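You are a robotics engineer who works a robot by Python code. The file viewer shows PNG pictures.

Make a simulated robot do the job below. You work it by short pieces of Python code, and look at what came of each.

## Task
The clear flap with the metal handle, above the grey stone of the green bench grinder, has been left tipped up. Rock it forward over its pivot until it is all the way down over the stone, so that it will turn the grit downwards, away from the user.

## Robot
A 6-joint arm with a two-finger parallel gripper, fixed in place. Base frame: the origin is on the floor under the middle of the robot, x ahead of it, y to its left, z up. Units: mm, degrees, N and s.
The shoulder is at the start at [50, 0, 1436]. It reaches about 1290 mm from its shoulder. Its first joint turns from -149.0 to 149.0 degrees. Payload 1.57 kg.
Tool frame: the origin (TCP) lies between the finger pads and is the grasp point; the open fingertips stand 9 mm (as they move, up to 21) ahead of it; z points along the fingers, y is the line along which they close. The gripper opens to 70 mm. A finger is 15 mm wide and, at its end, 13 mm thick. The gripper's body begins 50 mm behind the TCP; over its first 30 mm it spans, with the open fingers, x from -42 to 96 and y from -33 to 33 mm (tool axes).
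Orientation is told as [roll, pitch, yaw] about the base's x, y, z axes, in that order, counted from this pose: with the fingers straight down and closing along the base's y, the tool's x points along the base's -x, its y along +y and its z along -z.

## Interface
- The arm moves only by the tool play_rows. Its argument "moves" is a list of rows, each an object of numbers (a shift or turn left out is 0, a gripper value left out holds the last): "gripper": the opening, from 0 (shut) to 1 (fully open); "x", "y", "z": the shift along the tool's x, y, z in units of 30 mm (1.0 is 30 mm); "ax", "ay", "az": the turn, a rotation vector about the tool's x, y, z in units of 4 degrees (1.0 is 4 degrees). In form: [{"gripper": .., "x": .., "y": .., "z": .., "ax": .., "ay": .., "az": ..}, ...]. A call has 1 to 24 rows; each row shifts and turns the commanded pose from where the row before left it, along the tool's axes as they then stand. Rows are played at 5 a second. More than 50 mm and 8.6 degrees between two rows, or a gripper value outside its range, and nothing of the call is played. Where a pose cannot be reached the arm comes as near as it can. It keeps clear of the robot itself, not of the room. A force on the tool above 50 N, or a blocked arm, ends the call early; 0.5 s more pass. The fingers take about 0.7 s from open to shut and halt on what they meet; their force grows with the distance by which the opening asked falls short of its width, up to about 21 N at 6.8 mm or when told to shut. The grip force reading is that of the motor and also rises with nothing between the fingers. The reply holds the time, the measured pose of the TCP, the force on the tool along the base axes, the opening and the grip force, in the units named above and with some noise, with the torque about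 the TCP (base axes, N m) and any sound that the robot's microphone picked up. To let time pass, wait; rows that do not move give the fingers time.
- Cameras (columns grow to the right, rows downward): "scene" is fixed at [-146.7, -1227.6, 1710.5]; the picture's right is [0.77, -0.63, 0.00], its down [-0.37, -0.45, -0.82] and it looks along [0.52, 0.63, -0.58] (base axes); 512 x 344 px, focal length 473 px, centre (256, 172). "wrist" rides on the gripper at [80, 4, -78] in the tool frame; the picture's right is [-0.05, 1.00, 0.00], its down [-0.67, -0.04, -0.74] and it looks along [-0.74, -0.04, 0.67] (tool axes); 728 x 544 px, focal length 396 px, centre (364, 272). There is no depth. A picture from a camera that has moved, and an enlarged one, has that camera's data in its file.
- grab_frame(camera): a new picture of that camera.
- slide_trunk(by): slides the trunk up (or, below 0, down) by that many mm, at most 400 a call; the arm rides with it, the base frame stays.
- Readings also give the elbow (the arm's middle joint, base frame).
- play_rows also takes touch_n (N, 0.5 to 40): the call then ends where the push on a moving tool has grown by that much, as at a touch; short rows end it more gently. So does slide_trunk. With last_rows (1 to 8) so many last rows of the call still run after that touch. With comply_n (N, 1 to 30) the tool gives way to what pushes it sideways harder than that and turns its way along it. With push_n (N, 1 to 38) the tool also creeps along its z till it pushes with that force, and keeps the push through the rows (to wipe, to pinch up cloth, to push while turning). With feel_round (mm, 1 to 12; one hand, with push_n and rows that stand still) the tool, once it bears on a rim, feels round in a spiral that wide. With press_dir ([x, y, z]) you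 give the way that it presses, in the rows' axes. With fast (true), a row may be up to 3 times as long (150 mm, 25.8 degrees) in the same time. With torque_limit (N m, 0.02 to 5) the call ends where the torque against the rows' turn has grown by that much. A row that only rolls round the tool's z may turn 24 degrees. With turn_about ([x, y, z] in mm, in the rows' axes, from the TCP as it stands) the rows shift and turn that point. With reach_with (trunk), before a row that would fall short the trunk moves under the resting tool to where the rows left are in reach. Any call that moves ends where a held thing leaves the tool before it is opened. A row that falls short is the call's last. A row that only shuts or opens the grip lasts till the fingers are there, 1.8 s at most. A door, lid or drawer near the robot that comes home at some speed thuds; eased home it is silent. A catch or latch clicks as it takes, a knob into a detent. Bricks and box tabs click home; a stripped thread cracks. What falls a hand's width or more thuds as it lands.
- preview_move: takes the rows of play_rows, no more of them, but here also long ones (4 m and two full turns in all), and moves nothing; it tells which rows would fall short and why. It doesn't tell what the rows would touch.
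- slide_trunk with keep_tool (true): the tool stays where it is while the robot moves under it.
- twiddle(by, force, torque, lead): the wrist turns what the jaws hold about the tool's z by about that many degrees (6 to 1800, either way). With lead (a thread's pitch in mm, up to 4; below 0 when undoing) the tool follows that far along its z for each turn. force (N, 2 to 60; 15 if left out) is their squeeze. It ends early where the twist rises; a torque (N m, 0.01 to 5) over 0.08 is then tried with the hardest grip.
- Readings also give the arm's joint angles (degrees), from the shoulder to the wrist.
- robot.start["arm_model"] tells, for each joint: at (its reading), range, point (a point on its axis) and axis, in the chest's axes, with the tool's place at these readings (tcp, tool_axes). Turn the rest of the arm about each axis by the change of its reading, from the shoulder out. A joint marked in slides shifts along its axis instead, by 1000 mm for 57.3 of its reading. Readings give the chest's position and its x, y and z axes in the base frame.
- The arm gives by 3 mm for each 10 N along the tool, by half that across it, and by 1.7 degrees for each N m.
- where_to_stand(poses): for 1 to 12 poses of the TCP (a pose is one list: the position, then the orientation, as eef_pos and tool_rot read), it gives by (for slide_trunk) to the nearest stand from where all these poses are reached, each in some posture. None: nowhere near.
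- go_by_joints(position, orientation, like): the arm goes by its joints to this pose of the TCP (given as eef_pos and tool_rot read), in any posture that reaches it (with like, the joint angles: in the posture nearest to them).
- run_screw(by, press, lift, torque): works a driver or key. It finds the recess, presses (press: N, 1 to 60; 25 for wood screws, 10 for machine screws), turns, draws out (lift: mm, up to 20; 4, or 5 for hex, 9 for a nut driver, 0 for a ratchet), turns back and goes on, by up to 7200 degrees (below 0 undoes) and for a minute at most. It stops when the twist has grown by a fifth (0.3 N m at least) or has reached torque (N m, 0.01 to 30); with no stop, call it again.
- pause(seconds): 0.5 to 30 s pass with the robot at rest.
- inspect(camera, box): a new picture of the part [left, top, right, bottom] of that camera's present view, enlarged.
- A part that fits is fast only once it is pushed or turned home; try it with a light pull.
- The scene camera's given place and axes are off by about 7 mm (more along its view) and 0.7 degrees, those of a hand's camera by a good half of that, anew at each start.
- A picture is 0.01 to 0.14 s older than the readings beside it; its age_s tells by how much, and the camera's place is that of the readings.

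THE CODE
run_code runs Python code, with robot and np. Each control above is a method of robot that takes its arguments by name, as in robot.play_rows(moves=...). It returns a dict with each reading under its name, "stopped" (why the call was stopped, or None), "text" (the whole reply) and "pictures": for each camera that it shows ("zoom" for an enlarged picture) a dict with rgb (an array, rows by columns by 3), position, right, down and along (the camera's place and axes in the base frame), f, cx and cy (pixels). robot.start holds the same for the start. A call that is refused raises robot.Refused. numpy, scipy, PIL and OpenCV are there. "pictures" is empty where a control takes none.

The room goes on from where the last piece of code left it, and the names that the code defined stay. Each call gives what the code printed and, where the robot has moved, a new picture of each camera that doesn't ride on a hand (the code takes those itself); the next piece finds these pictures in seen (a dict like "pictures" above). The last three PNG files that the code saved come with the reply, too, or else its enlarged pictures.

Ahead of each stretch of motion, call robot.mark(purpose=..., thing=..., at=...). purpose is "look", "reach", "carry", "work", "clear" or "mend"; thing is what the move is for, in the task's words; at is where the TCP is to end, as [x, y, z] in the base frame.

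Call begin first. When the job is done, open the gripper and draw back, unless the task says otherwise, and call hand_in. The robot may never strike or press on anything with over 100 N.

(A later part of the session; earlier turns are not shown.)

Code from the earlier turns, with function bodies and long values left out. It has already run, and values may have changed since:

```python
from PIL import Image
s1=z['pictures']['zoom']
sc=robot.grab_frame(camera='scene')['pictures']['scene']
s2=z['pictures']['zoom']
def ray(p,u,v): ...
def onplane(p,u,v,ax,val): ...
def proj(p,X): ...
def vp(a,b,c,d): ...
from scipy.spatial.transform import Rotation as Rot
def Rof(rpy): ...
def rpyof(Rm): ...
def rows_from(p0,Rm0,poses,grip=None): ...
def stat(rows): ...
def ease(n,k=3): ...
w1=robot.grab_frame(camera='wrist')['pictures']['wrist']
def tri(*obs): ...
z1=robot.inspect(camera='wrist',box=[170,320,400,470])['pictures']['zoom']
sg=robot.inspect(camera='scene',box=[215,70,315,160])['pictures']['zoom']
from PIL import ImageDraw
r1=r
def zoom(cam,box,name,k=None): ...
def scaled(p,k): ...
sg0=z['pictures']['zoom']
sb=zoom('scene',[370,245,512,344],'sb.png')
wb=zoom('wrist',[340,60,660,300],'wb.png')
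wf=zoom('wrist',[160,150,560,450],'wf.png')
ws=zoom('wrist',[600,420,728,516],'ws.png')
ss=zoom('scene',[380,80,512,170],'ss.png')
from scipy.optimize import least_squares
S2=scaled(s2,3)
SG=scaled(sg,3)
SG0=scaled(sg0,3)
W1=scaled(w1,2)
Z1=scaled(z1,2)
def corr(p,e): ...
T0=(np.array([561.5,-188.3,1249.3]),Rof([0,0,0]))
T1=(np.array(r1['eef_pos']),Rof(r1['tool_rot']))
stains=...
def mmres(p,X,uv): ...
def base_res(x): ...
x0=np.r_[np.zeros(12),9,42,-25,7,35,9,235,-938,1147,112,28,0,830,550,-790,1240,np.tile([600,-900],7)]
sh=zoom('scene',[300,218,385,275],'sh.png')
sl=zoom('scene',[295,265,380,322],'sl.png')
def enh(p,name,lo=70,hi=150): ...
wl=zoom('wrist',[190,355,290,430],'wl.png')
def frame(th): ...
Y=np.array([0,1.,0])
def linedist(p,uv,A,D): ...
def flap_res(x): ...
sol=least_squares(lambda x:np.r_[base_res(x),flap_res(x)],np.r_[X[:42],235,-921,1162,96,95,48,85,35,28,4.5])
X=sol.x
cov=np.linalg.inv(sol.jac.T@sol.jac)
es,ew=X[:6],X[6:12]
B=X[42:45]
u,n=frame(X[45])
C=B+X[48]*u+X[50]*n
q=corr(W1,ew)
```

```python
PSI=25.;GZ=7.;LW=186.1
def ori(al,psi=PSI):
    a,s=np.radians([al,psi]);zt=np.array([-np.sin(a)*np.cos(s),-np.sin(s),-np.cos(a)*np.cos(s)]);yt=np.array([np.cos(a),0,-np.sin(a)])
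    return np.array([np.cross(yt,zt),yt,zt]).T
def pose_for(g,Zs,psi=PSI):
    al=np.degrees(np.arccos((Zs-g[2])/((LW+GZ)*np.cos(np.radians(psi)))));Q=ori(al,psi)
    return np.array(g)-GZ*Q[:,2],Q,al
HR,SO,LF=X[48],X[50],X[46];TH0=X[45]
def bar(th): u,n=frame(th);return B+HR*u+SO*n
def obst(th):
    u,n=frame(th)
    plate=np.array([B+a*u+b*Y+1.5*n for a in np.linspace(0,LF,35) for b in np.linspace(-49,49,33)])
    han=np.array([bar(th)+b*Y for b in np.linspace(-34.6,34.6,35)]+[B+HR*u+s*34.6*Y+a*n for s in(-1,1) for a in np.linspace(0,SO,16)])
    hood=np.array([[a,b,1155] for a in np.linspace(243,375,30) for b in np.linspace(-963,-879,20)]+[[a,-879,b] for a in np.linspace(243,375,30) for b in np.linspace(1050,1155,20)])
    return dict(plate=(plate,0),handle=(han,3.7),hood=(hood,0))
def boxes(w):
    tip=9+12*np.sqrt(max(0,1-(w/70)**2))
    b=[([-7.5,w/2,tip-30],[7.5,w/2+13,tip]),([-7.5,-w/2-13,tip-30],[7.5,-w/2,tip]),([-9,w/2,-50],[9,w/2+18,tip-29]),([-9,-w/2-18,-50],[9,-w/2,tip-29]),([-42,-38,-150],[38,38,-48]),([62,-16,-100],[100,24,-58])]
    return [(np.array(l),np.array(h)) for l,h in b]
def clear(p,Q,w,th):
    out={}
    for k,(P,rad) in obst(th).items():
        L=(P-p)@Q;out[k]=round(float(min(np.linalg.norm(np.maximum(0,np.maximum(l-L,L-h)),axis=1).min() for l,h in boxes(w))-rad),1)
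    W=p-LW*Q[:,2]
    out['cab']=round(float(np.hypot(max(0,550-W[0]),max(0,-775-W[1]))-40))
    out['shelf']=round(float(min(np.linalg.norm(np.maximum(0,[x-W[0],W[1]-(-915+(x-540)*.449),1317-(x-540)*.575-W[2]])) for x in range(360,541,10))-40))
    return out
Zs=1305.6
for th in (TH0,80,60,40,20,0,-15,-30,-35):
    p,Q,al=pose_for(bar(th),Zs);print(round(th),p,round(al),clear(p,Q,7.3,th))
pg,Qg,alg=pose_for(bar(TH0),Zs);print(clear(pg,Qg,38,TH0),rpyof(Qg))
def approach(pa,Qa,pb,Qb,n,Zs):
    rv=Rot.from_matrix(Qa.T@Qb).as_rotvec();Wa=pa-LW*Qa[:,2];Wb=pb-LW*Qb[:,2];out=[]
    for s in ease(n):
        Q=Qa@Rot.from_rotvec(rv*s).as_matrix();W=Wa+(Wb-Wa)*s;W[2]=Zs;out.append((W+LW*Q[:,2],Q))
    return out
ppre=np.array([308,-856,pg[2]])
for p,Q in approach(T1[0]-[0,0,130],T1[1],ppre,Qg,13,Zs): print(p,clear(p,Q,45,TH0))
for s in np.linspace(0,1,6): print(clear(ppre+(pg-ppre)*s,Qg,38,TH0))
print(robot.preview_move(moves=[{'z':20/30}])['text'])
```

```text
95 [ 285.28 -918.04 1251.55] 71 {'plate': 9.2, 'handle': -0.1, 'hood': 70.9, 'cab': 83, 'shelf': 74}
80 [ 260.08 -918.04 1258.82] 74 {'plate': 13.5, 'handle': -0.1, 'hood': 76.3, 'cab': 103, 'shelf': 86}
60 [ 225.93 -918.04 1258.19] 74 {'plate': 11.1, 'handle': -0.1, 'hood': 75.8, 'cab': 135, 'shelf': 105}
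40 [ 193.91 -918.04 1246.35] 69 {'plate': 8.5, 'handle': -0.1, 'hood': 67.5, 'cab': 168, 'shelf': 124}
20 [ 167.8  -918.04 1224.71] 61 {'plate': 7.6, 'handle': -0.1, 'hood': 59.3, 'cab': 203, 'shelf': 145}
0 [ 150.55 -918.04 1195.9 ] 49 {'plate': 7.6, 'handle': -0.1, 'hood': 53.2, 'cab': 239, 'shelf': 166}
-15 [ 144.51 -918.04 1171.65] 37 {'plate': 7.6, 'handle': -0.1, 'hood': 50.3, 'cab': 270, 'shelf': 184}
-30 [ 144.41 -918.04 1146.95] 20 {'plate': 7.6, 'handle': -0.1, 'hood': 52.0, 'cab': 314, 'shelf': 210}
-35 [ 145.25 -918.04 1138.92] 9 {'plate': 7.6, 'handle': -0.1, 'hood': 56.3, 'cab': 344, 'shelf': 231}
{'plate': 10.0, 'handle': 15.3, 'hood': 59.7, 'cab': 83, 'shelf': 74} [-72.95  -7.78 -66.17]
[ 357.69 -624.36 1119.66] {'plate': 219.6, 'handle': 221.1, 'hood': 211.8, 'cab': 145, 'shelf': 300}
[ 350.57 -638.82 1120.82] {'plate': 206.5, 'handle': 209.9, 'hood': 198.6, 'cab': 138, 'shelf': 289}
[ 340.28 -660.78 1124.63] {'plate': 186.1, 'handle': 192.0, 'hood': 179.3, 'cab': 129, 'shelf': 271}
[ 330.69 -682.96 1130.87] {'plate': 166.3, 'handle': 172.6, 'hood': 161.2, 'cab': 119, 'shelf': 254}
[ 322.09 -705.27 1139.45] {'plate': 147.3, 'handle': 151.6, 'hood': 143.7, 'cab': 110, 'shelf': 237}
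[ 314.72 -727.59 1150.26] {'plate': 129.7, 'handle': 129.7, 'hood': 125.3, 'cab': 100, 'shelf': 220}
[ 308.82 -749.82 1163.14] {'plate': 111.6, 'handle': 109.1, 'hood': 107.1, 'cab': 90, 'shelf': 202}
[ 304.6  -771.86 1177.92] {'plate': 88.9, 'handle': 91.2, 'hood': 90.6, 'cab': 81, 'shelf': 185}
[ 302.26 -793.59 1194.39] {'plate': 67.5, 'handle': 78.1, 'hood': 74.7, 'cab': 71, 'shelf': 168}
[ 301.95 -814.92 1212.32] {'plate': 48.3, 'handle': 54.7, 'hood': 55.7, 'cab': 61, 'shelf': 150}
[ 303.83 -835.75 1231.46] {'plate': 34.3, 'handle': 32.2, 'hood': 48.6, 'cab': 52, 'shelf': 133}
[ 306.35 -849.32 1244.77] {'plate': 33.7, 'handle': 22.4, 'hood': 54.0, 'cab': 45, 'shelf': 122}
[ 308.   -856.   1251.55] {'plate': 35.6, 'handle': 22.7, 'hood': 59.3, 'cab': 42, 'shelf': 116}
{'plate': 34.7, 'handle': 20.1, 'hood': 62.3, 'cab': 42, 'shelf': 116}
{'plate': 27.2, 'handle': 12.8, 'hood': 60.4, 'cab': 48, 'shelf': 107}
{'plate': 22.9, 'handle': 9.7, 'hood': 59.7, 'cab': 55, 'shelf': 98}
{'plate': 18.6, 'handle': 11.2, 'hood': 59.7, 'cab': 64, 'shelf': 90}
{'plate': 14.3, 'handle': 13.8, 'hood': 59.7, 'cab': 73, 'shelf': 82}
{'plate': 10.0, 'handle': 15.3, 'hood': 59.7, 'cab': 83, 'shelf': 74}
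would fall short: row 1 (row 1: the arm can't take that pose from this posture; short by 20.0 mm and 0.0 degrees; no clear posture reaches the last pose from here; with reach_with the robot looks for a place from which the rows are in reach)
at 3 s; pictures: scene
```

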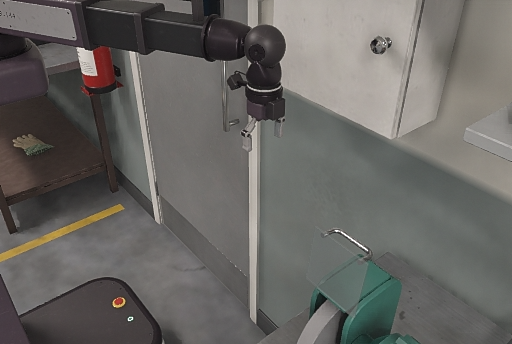

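```python
pg,Qg,alg=pose_for(bar(TH0),1298.6)
robot.mark(purpose='reach',thing='metal handle of the clear flap',at=[float(v) for v in pg])
r=robot.slide_trunk(by=-137);print(r['text'])
pa=np.array(r['eef_pos']);Qa=Rof(r['tool_rot'])
Zs=(pa-LW*Qa[:,2])[2];print('Zs',Zs)
pg,Qg,alg=pose_for(bar(TH0),Zs)
ppre=np.array([306,-856,pg[2]])
poses=approach(pa,Qa,ppre,Qg,13,Zs)
rows=rows_from(pa,Qa,poses,grip=42/70);print(stat(rows))
pv=robot.preview_move(moves=rows)['text'];print(pv)
if pv.startswith('every row') and not r['stopped']:
    r=robot.play_rows(moves=rows);print(r['text']);r2=r
    w2=robot.grab_frame(camera='wrist')['pictures']['wrist'];W2=scaled(w2,2)
    Image.fromarray(w2['rgb']).resize((1456,1088),Image.LANCZOS).save('w2.png')
    sp=zoom('scene',[270,170,450,320],'sp.png')
```

```text
time: 5.3
eef_pos: [361.5, -617.0, 1112.9]
tool_rot: [-0.1, -0.1, -87.3]
wrist_force: [0.5, 0.0, 0.9]
ft_torque: [-0.02, 0.01, -0.02]
width: 69.6
gripper_force: 0.1
joint angles: [63.2, 0.0, 6.1, 6.1, -0.1, -90.0, 24.2]
elbow: [316.1, -526.2, 1300.7]
trunk travel left (down, up): [-794.0, 176.0]
chest position: [0.1, -0.1, 1298.6]
chest axes: [[1.0, 0.0, 0.0002], [0.0, 1.0, 0.0], [-0.0002, 0.0, 1.0]]
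Zs 1298.9994331075575
(np.float64(28.937461542399106), np.float64(6.953837076841556))
every row is in reach
time: 8.4
eef_pos: [305.9, -856.5, 1250.7]
tool_rot: [-74.5, -6.9, -66.2]
wrist_force: [-0.1, 0.2, 0.2]
ft_torque: [0.02, 0.02, 0.04]
width: 41.7
gripper_force: 0.0
joint angles: [61.8, 0.0, 11.6, 11.6, -74.6, -92.4, 7.8]
elbow: [420.1, -688.3, 1300.6]
joints allow a turn about the tool's z of: [160.0, -180.0]
trunk travel left (down, up): [-794.0, 176.0]
chest position: [-0.1, 0.1, 1302.0]
chest axes: [[1.0, 0.0, 0.0001], [0.0, 1.0, 0.0001], [-0.0001, -0.0001, 1.0]]
at 8 s; pictures: scene, w2.png, sp.png
```

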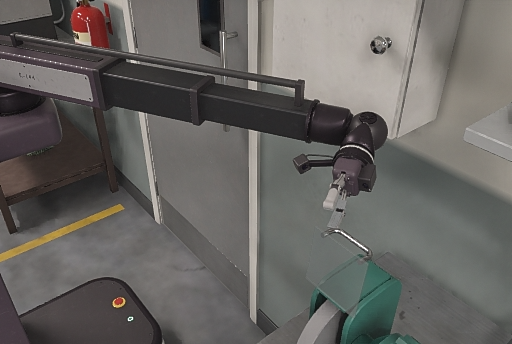

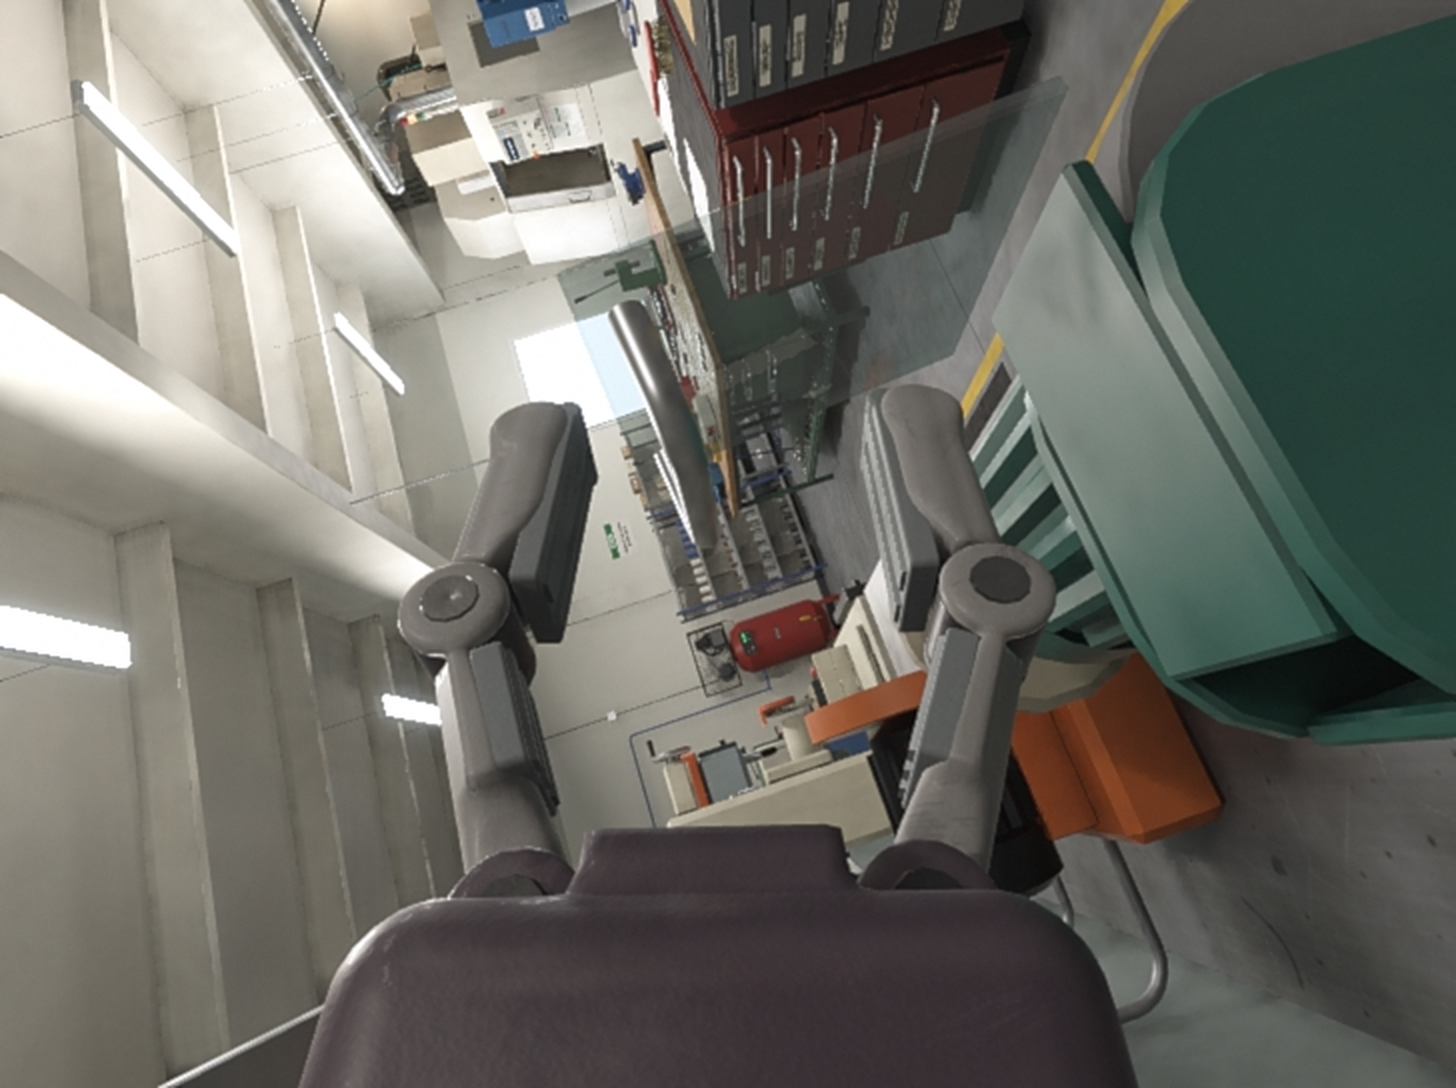

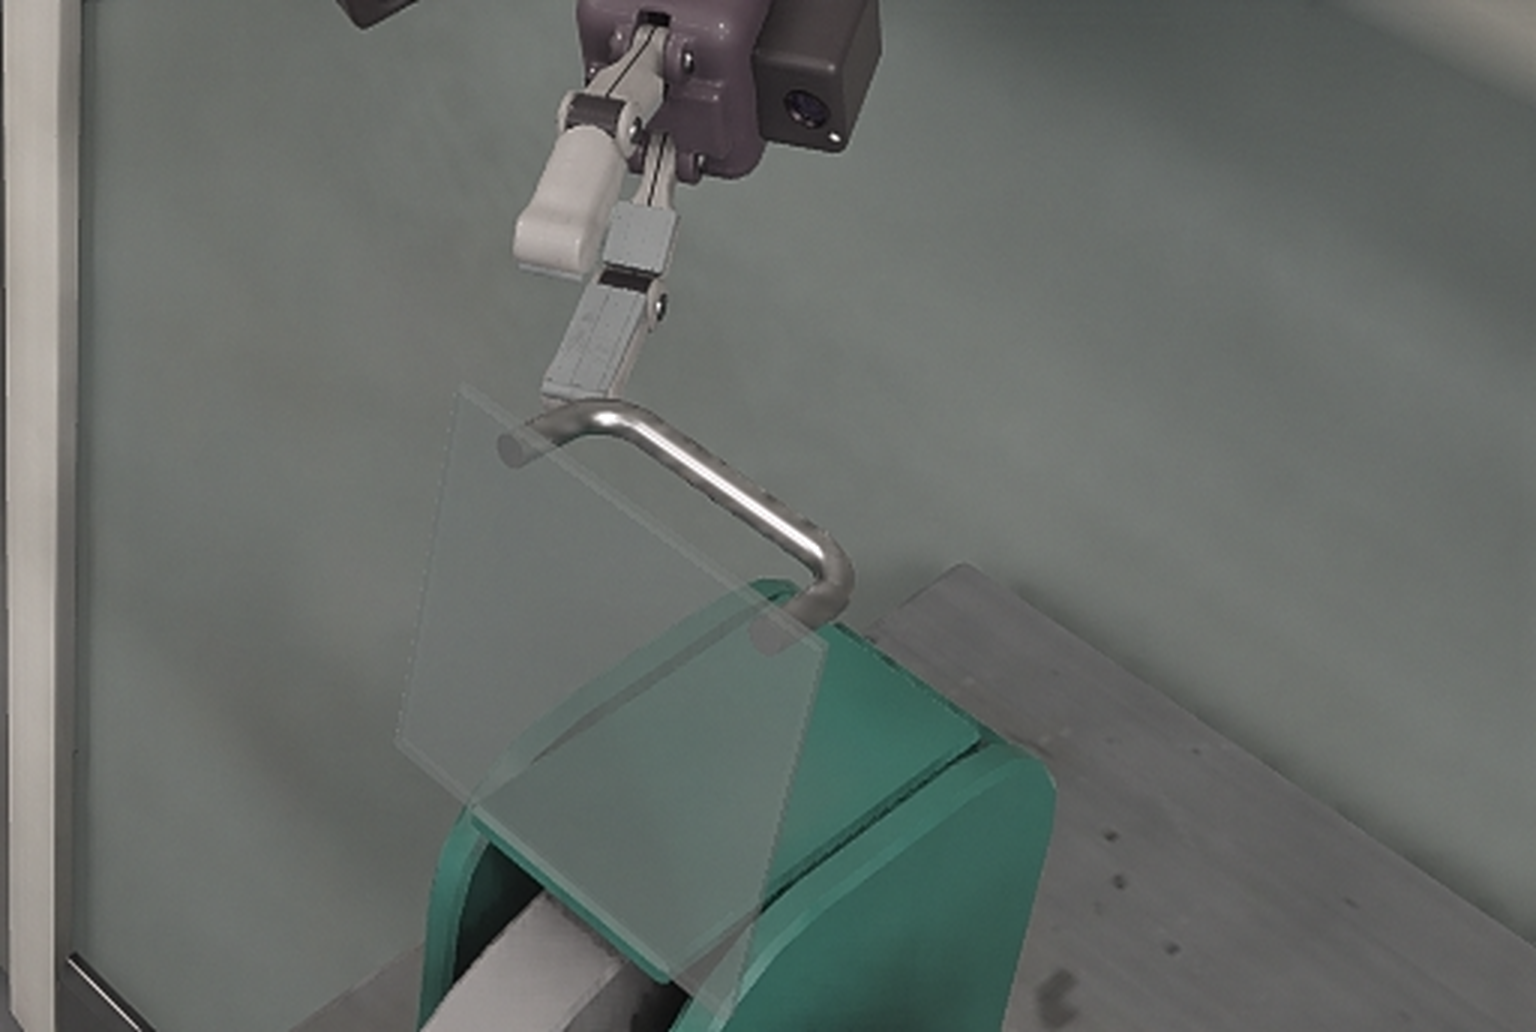

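```python
def overlay(p,e,th,name,T=None,w=None):
    q=corr(p,e);h,ww=p['rgb'].shape[:2];im=Image.fromarray(p['rgb']).resize((ww*p['k'],h*p['k']),Image.LANCZOS);d=ImageDraw.Draw(im)
    u,n=frame(th);hw=X[47]
    pts=[B+hw*Y,B-hw*Y,B+LF*u+hw*Y,B+LF*u-hw*Y]+[bar(th)+s*Y for s in (-25,0,25)]+[B+HR*u+s*X[49]*Y+1.5*n for s in(-1,1)]
    pts+=[X[18:21]+[a,b,0] for a in (0,X[21]) for b in (-X[22],X[22])]
    if T is not None: pts+=[T[0]+T[1]@[7.5*a,w/2*b,19] for a in(-1,1) for b in (-1,1)]
    for P in pts:
        v=proj(q,P);d.ellipse([v[0]-4,v[1]-4,v[0]+4,v[1]+4],fill='red')
    im.save(name)
T2=(np.array(r2['eef_pos']),Rof(r2['tool_rot']))
wz=zoom('wrist',[240,20,600,290],'wz.png')
overlay(wz,ew,TH0,'wz.png');overlay(sp,es,TH0,'sp.png',T2,41.7)
```

```text
at 8 s; pictures: wz.png, sp.png
```

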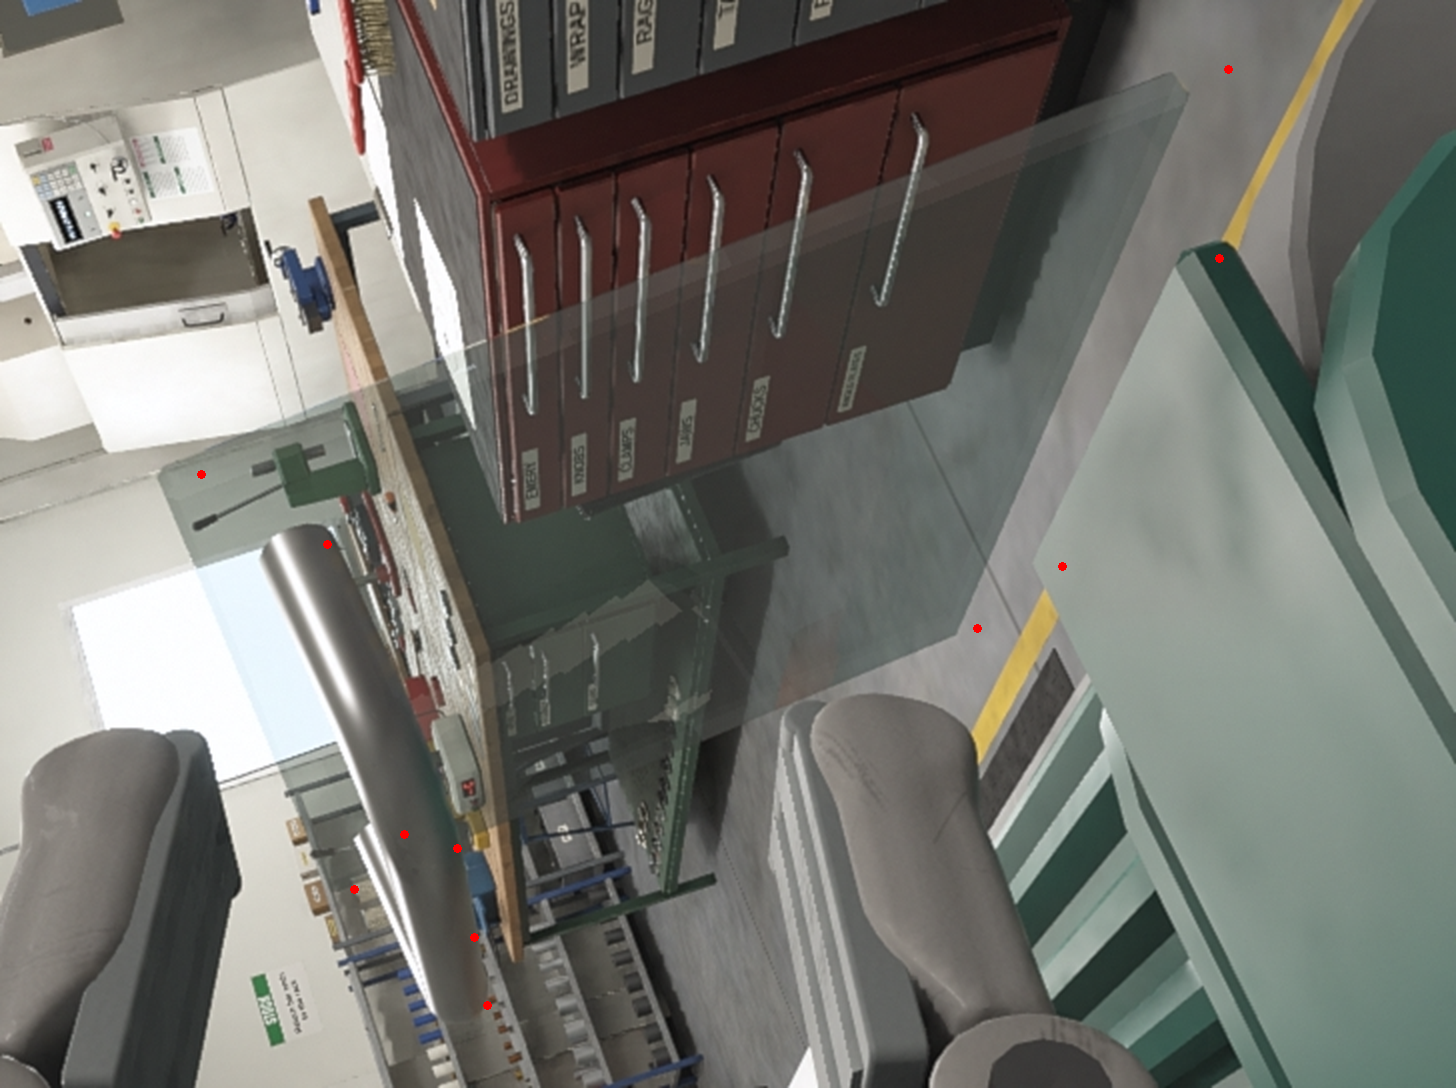

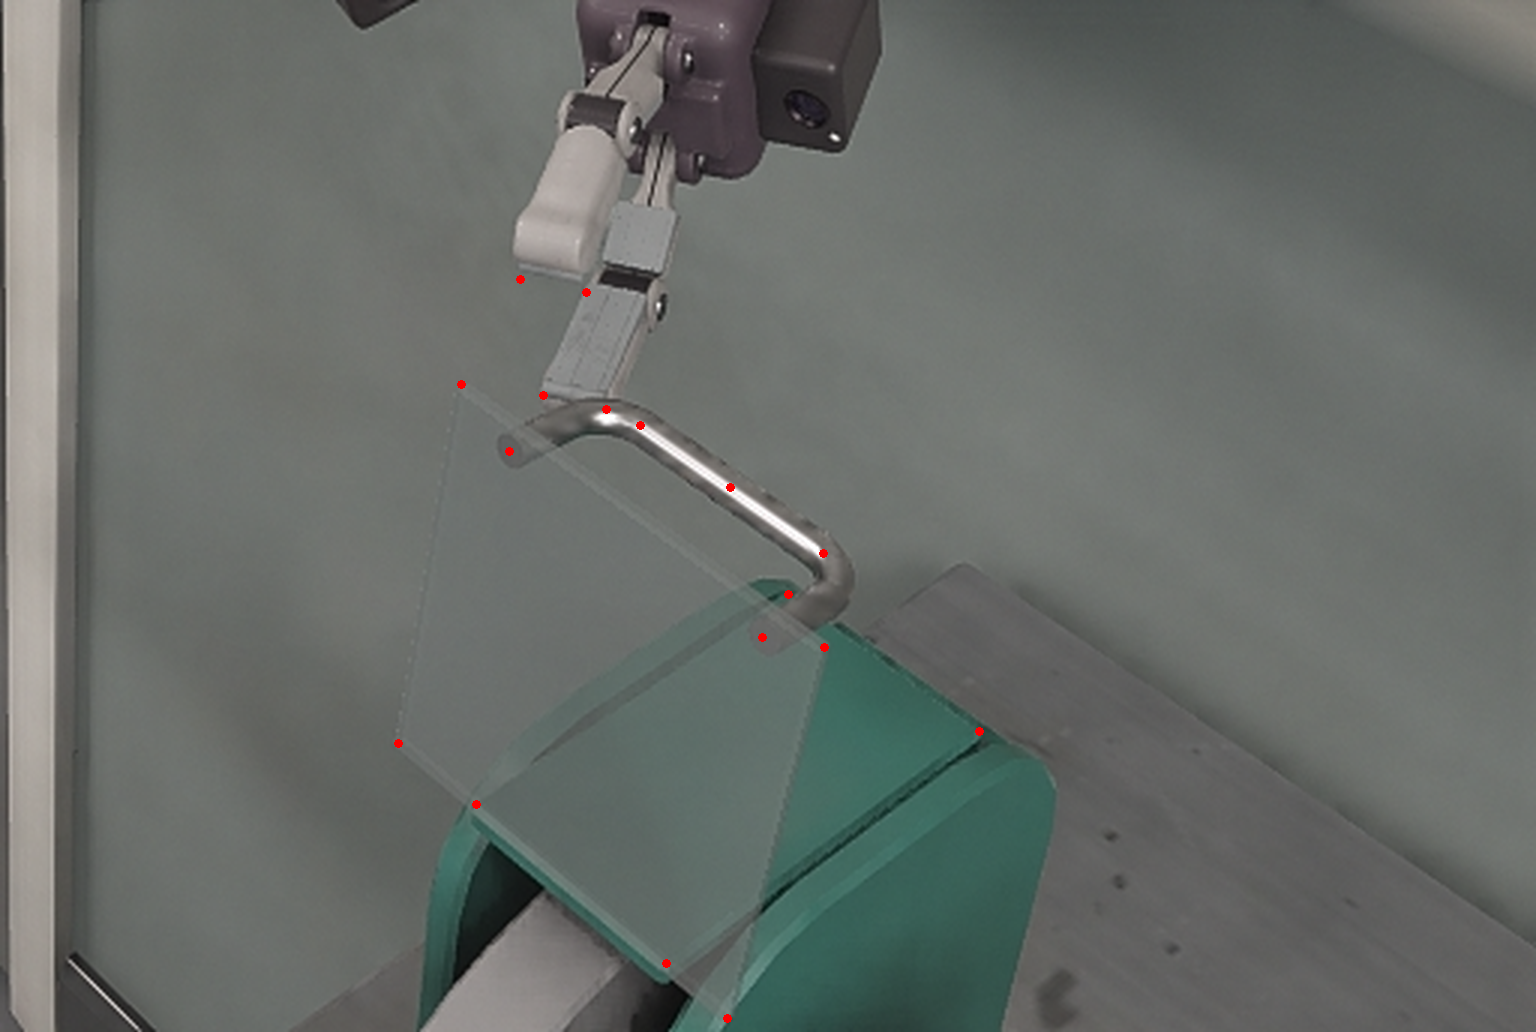

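```python
def near_res(x):
    es,ew=x[:6],x[6:12];bx,by,bz,th,L,hw,hr,hh,so,rad=x[42:52];hx,hy,hz,hl,hhw,yaw=x[18:24]
    B=np.array([bx,by,bz]);u,n=frame(th);A=corr(wz,ew);A2=corr(W2,ew);H=np.array([hx,hy,hz])
    o=[mmres(A,B+hw*Y,(1181,82))/.4,mmres(A,B-hw*Y,(955,627))/.7,mmres(A,B+L*u+hw*Y,(160,472))/.4,mmres(A,B+hr*u+hh*Y+1.5*n,(296,545))/.6,
       mmres(A,H+[0,hhw,0],(1181,283))/.6,mmres(A,H+[0,-hhw,0],(1036,567))/.6,mmres(A2,H+[hl,hhw,0],(1315,635))/.8,mmres(A2,H+[hl,-hhw,0],(1170,672))/.8]
    C=B+hr*u+so*n
    for uv in [(434,1005),(486,1000)]: o.append([(abs(linedist(A,uv,C,Y))-rad)/.5])
    o.append([linedist(A,(460,1002),C,Y)/.4])
    q=corr(sp,es)
    for v,uv in [([7.5,-20.9,x[52]],(518,268)),([-7.5,-20.9,x[52]],(583,281)),([7.5,20.9,x[52]],(541,388))]: o.append(mmres(q,T2[0]+T2[1]@v,uv)/.8)
    o.append([(x[52]-18)/1.5])
    return np.concatenate(o)
sol=least_squares(lambda x:np.r_[base_res(x),flap_res(x),near_res(x)],np.r_[X[:52],18]);X=sol.x
print(sol.cost,X[:12],X[18:24],X[42:]);print(near_res(X))
es,ew=X[:6],X[6:12];B=X[42:45].copy();HR,SO,LF=X[48],X[50],X[46];TH0=X[45];print('bar',bar(TH0))
overlay(wz,ew,TH0,'wz.png')
print('Zs now',(T2[0]-LW*T2[1][:,2])[2])
Zs=1298.8
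pg,Qg,alg=pose_for(bar(TH0),Zs);print(pg,alg)
pa,Qa=poses[-1]
app=approach(pa,Qa,pg,Qg,6,Zs)
for p,Q in app: print(p,clear(p,Q,41.7,TH0))
```

```text
19.79469907233586 [-4.79 -5.34 -9.57  0.89 -0.09 -0.29  0.03 -1.18  0.45 -0.39 -0.3  -0.05] [ 241.23 -925.6  1156.17  106.32   28.26   -0.12] [ 236.25 -925.23 1161.61   94.79  104.17   49.52   94.61   34.77   32.08
    3.66   17.01]
[ 0.18  0.37 -0.17 -0.42  0.9   1.03 -0.13 -0.19 -0.69 -1.76  0.06 -0.27
  1.1  -0.05 -0.67  1.25 -0.46 -0.39 -0.01  0.22  0.74  0.09  0.82 -0.01
 -0.94 -0.66]
bar [ 276.11 -925.23 1253.21]
Zs now 1300.0728622268302
[ 282.23 -922.27 1254.86] 74.90062545781988
[ 304.02 -861.52 1251.42] {'plate': 34.1, 'handle': 18.5, 'hood': 59.9, 'cab': 44, 'shelf': 113}
[ 300.05 -872.57 1252.05] {'plate': 27.9, 'handle': 12.5, 'hood': 59.2, 'cab': 50, 'shelf': 105}
[ 294.11 -889.14 1252.99] {'plate': 22.5, 'handle': 10.1, 'hood': 60.0, 'cab': 60, 'shelf': 93}
[ 288.17 -905.7  1253.92] {'plate': 17.1, 'handle': 14.6, 'hood': 61.0, 'cab': 72, 'shelf': 83}
[ 284.21 -916.75 1254.55] {'plate': 13.6, 'handle': 16.3, 'hood': 61.6, 'cab': 81, 'shelf': 76}
[ 282.23 -922.27 1254.86] {'plate': 11.9, 'handle': 17.1, 'hood': 62.0, 'cab': 85, 'shelf': 73}
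at 8 s; pictures: wz.png
```

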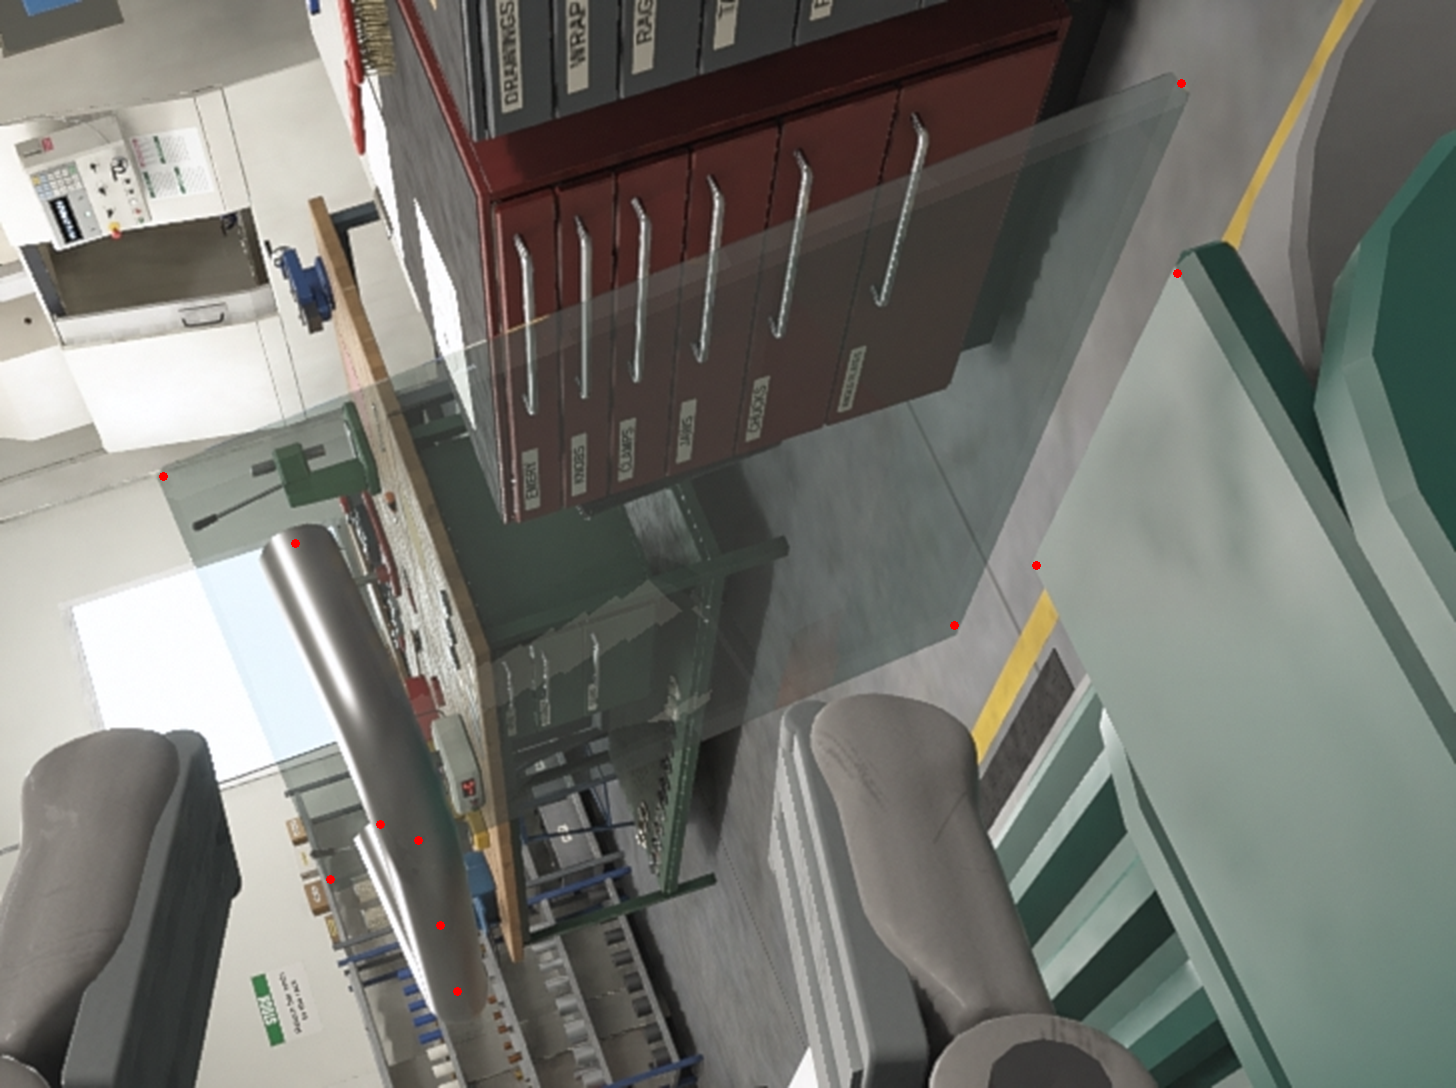

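```python
rows=rows_from(pa,Qa,app,grip=[.6,.6,.6,.5,.4,.35])
pv=robot.preview_move(moves=rows)['text'];print(pv)
assert pv.startswith('every row')
robot.mark(purpose='reach',thing='metal handle of the clear flap',at=[float(v) for v in pg])
r=robot.play_rows(moves=rows+[{'gripper':0}]);print(r['text']);r3=r
wz3=zoom('wrist',[200,60,640,390],'wz.png')
sp3=zoom('scene',[270,170,450,320],'sp.png')
overlay(wz3,ew,TH0,'wz.png');overlay(sp3,es,TH0,'sp.png')
```

```text
every row is in reach
time: 10.6
eef_pos: [281.2, -923.5, 1252.5]
tool_rot: [-76.3, -6.3, -66.2]
wrist_force: [0.1, 0.2, 0.5]
ft_torque: [-0.02, -0.07, -0.03]
width: 7.7
gripper_force: 20.6
joint angles: [65.0, 0.0, 13.0, 13.0, -76.3, -89.7, 6.4]
elbow: [404.8, -755.2, 1299.8]
joints allow a turn about the tool's z of: [160.0, -170.0]
trunk travel left (down, up): [-794.0, 176.0]
chest position: [-0.2, -0.7, 1298.9]
chest axes: [[1.0, 0.0, 0.0], [0.0, 1.0, 0.0003], [0.0, -0.0003, 1.0]]
at 11 s; pictures: scene, wz.png, sp.png
```

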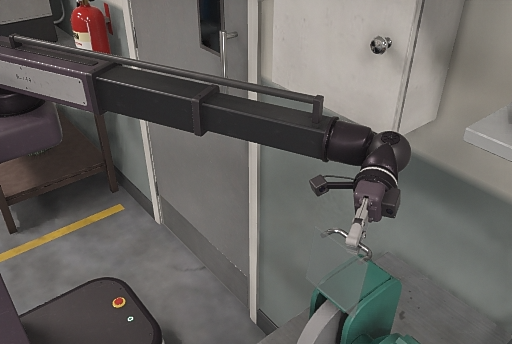

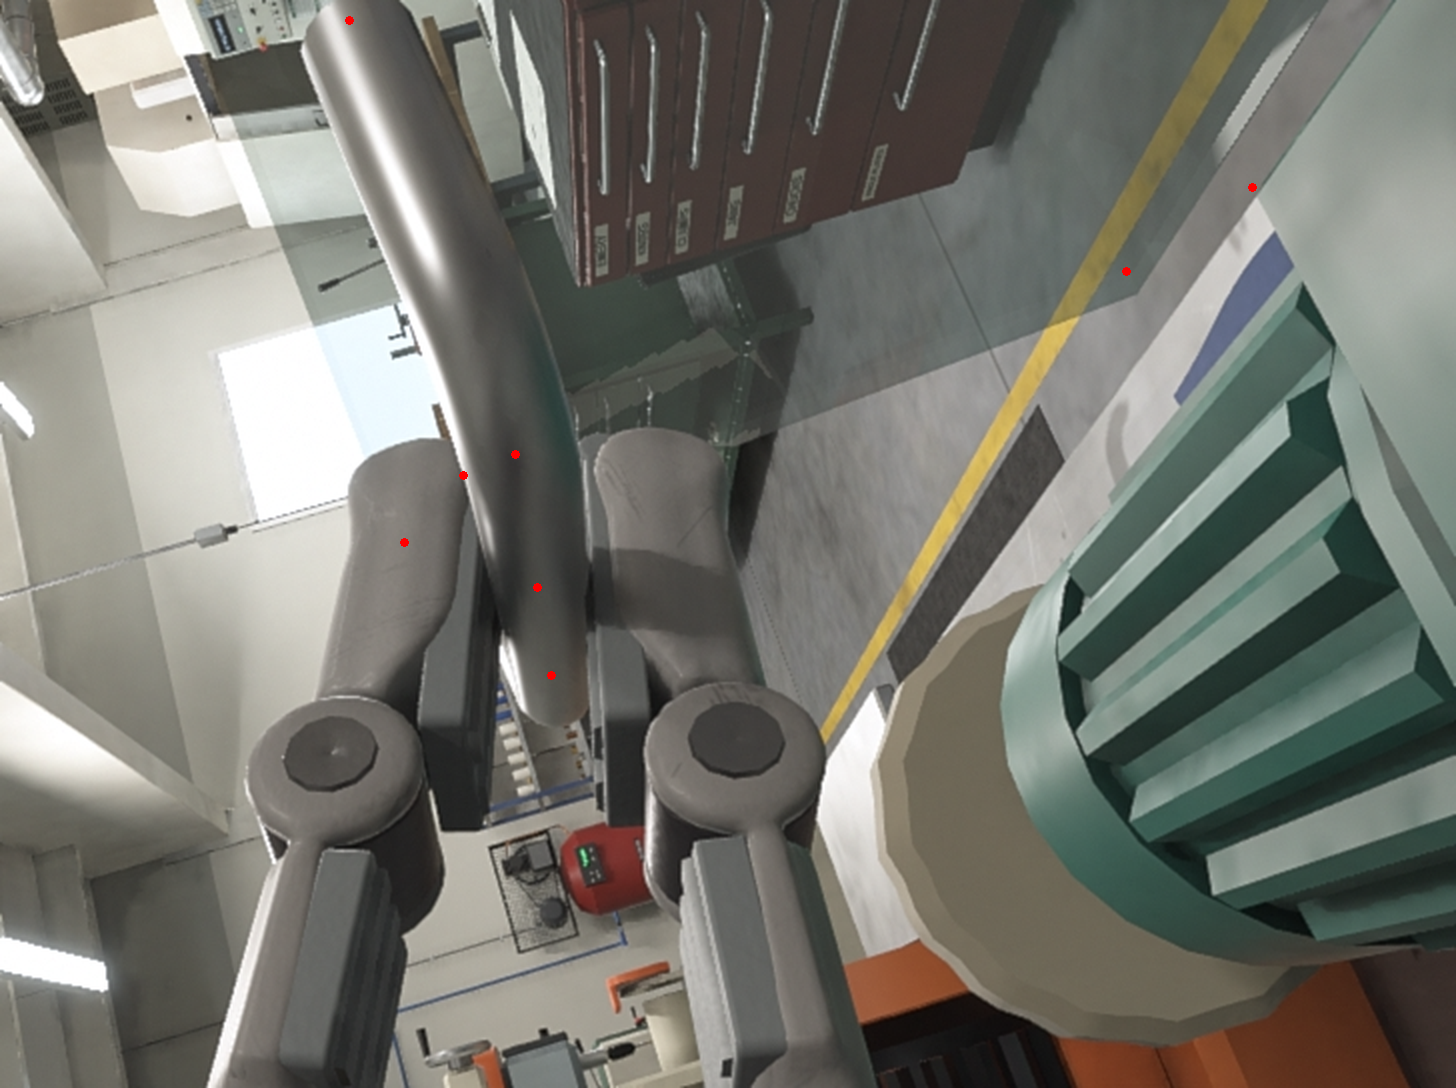

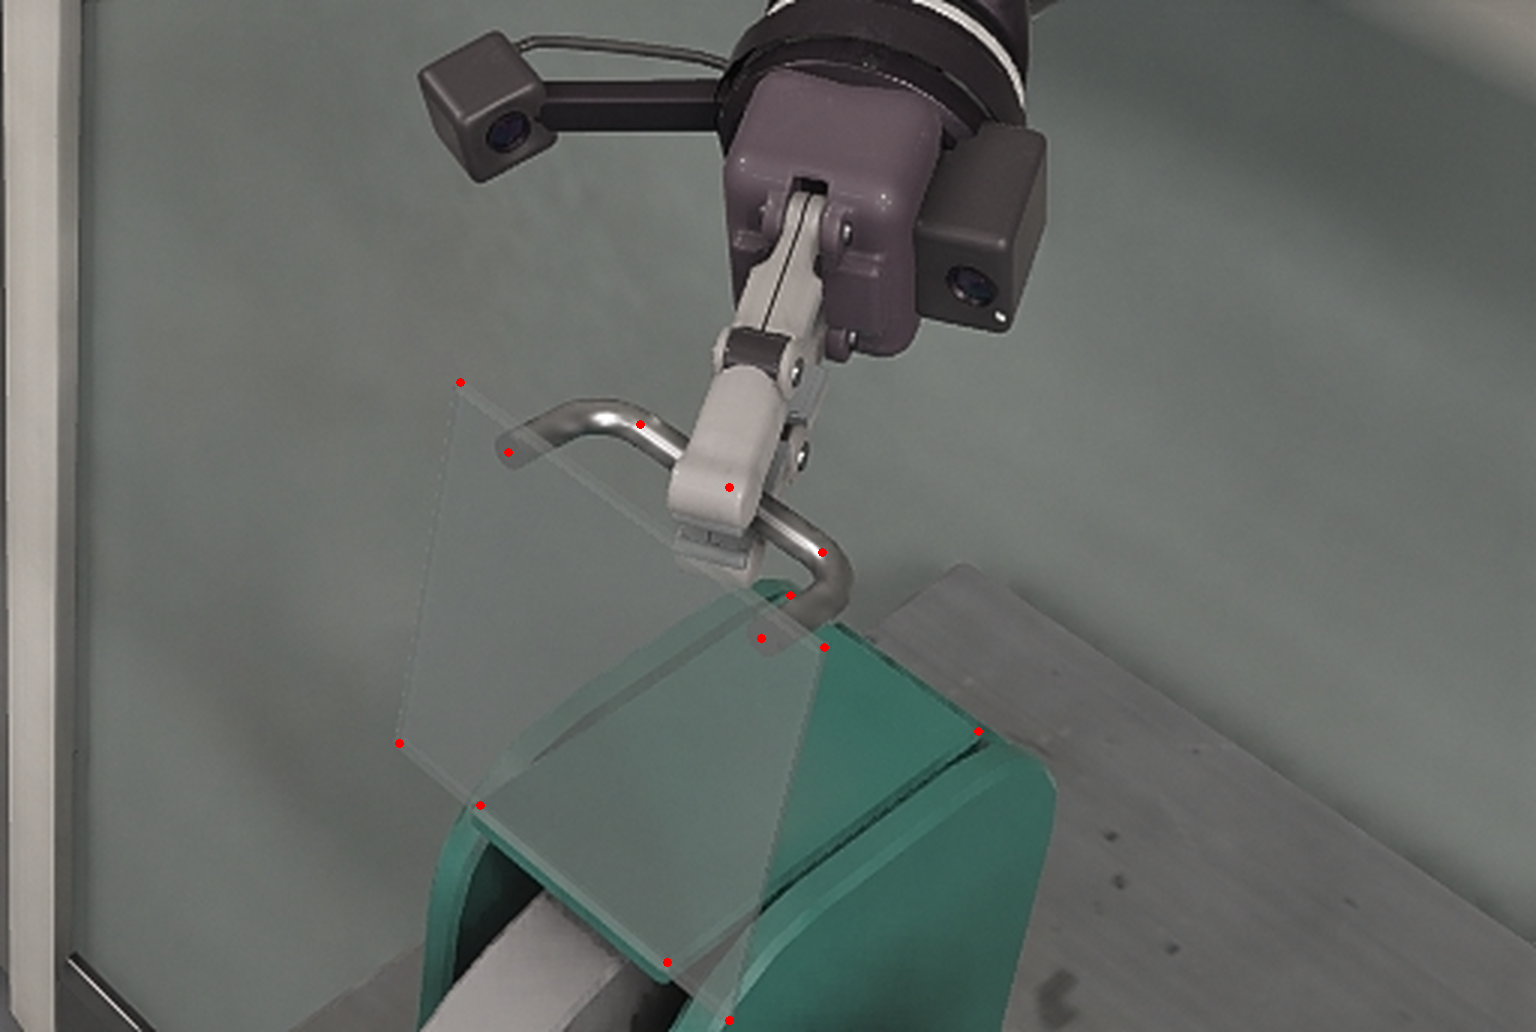

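```python
def meas(n=6):
    rs=[robot.grab_frame(camera='wrist') for _ in range(n)]
    return np.mean([q['eef_pos'] for q in rs],0),Rof(np.mean([q['tool_rot'] for q in rs],0)),np.mean([q['wrist_force'] for q in rs],0),np.std([q['eef_pos'] for q in rs],0)
try:
    pm,Qm,fm,sd=meas();print(pm,fm,sd,'Zs',(pm-LW*Qm[:,2])[2],'g',pm+GZ*Qm[:,2])
except Exception as e: print('no readings',e)
ths=np.linspace(TH0,45,13)[1:]
arc=[pose_for(bar(t),Zs)[:2] for t in ths]
rows=rows_from(pg,Qg,arc);print(stat(rows))
pv=robot.preview_move(moves=rows)['text'];print(pv);assert pv.startswith('every row')
robot.mark(purpose='work',thing='clear flap',at=[float(v) for v in arc[-1][0]])
r=robot.play_rows(moves=rows,touch_n=15);print(r['text']);r4=r;print('aim',arc[-1][0],rpyof(arc[-1][1]))
W4=scaled(robot.grab_frame(camera='wrist')['pictures']['wrist'],2)
sp4=zoom('scene',[230,195,410,344],'sp.png')
overlay(W4,ew,45,'w4.png');overlay(sp4,es,45,'sp.png')
```

```text
no readings 'eef_pos'
(np.float64(7.23578049023744), np.float64(1.0060970197450352))
every row is in reach
time: 14.5
eef_pos: [198.4, -922.9, 1253.3]
tool_rot: [-75.7, -6.4, -65.7]
wrist_force: [3.3, -1.8, 0.2]
ft_torque: [0.04, -0.06, 0.08]
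width: 7.7
gripper_force: 21.2
joint angles: [69.8, 0.0, 12.0, 12.0, -75.7, -84.4, 5.1]
elbow: [325.8, -749.8, 1299.9]
joints allow a turn about the tool's z of: [160.0, -170.0]
trunk travel left (down, up): [-794.0, 176.0]
chest position: [0.3, -1.1, 1299.4]
chest axes: [[1.0, 0.0, -0.0001], [0.0, 1.0, 0.0002], [0.0001, -0.0002, 1.0]]
aim [ 198.13 -922.27 1252.92] [-75.63  -6.6  -65.83]
at 14 s; pictures: scene, w4.png, sp.png
```

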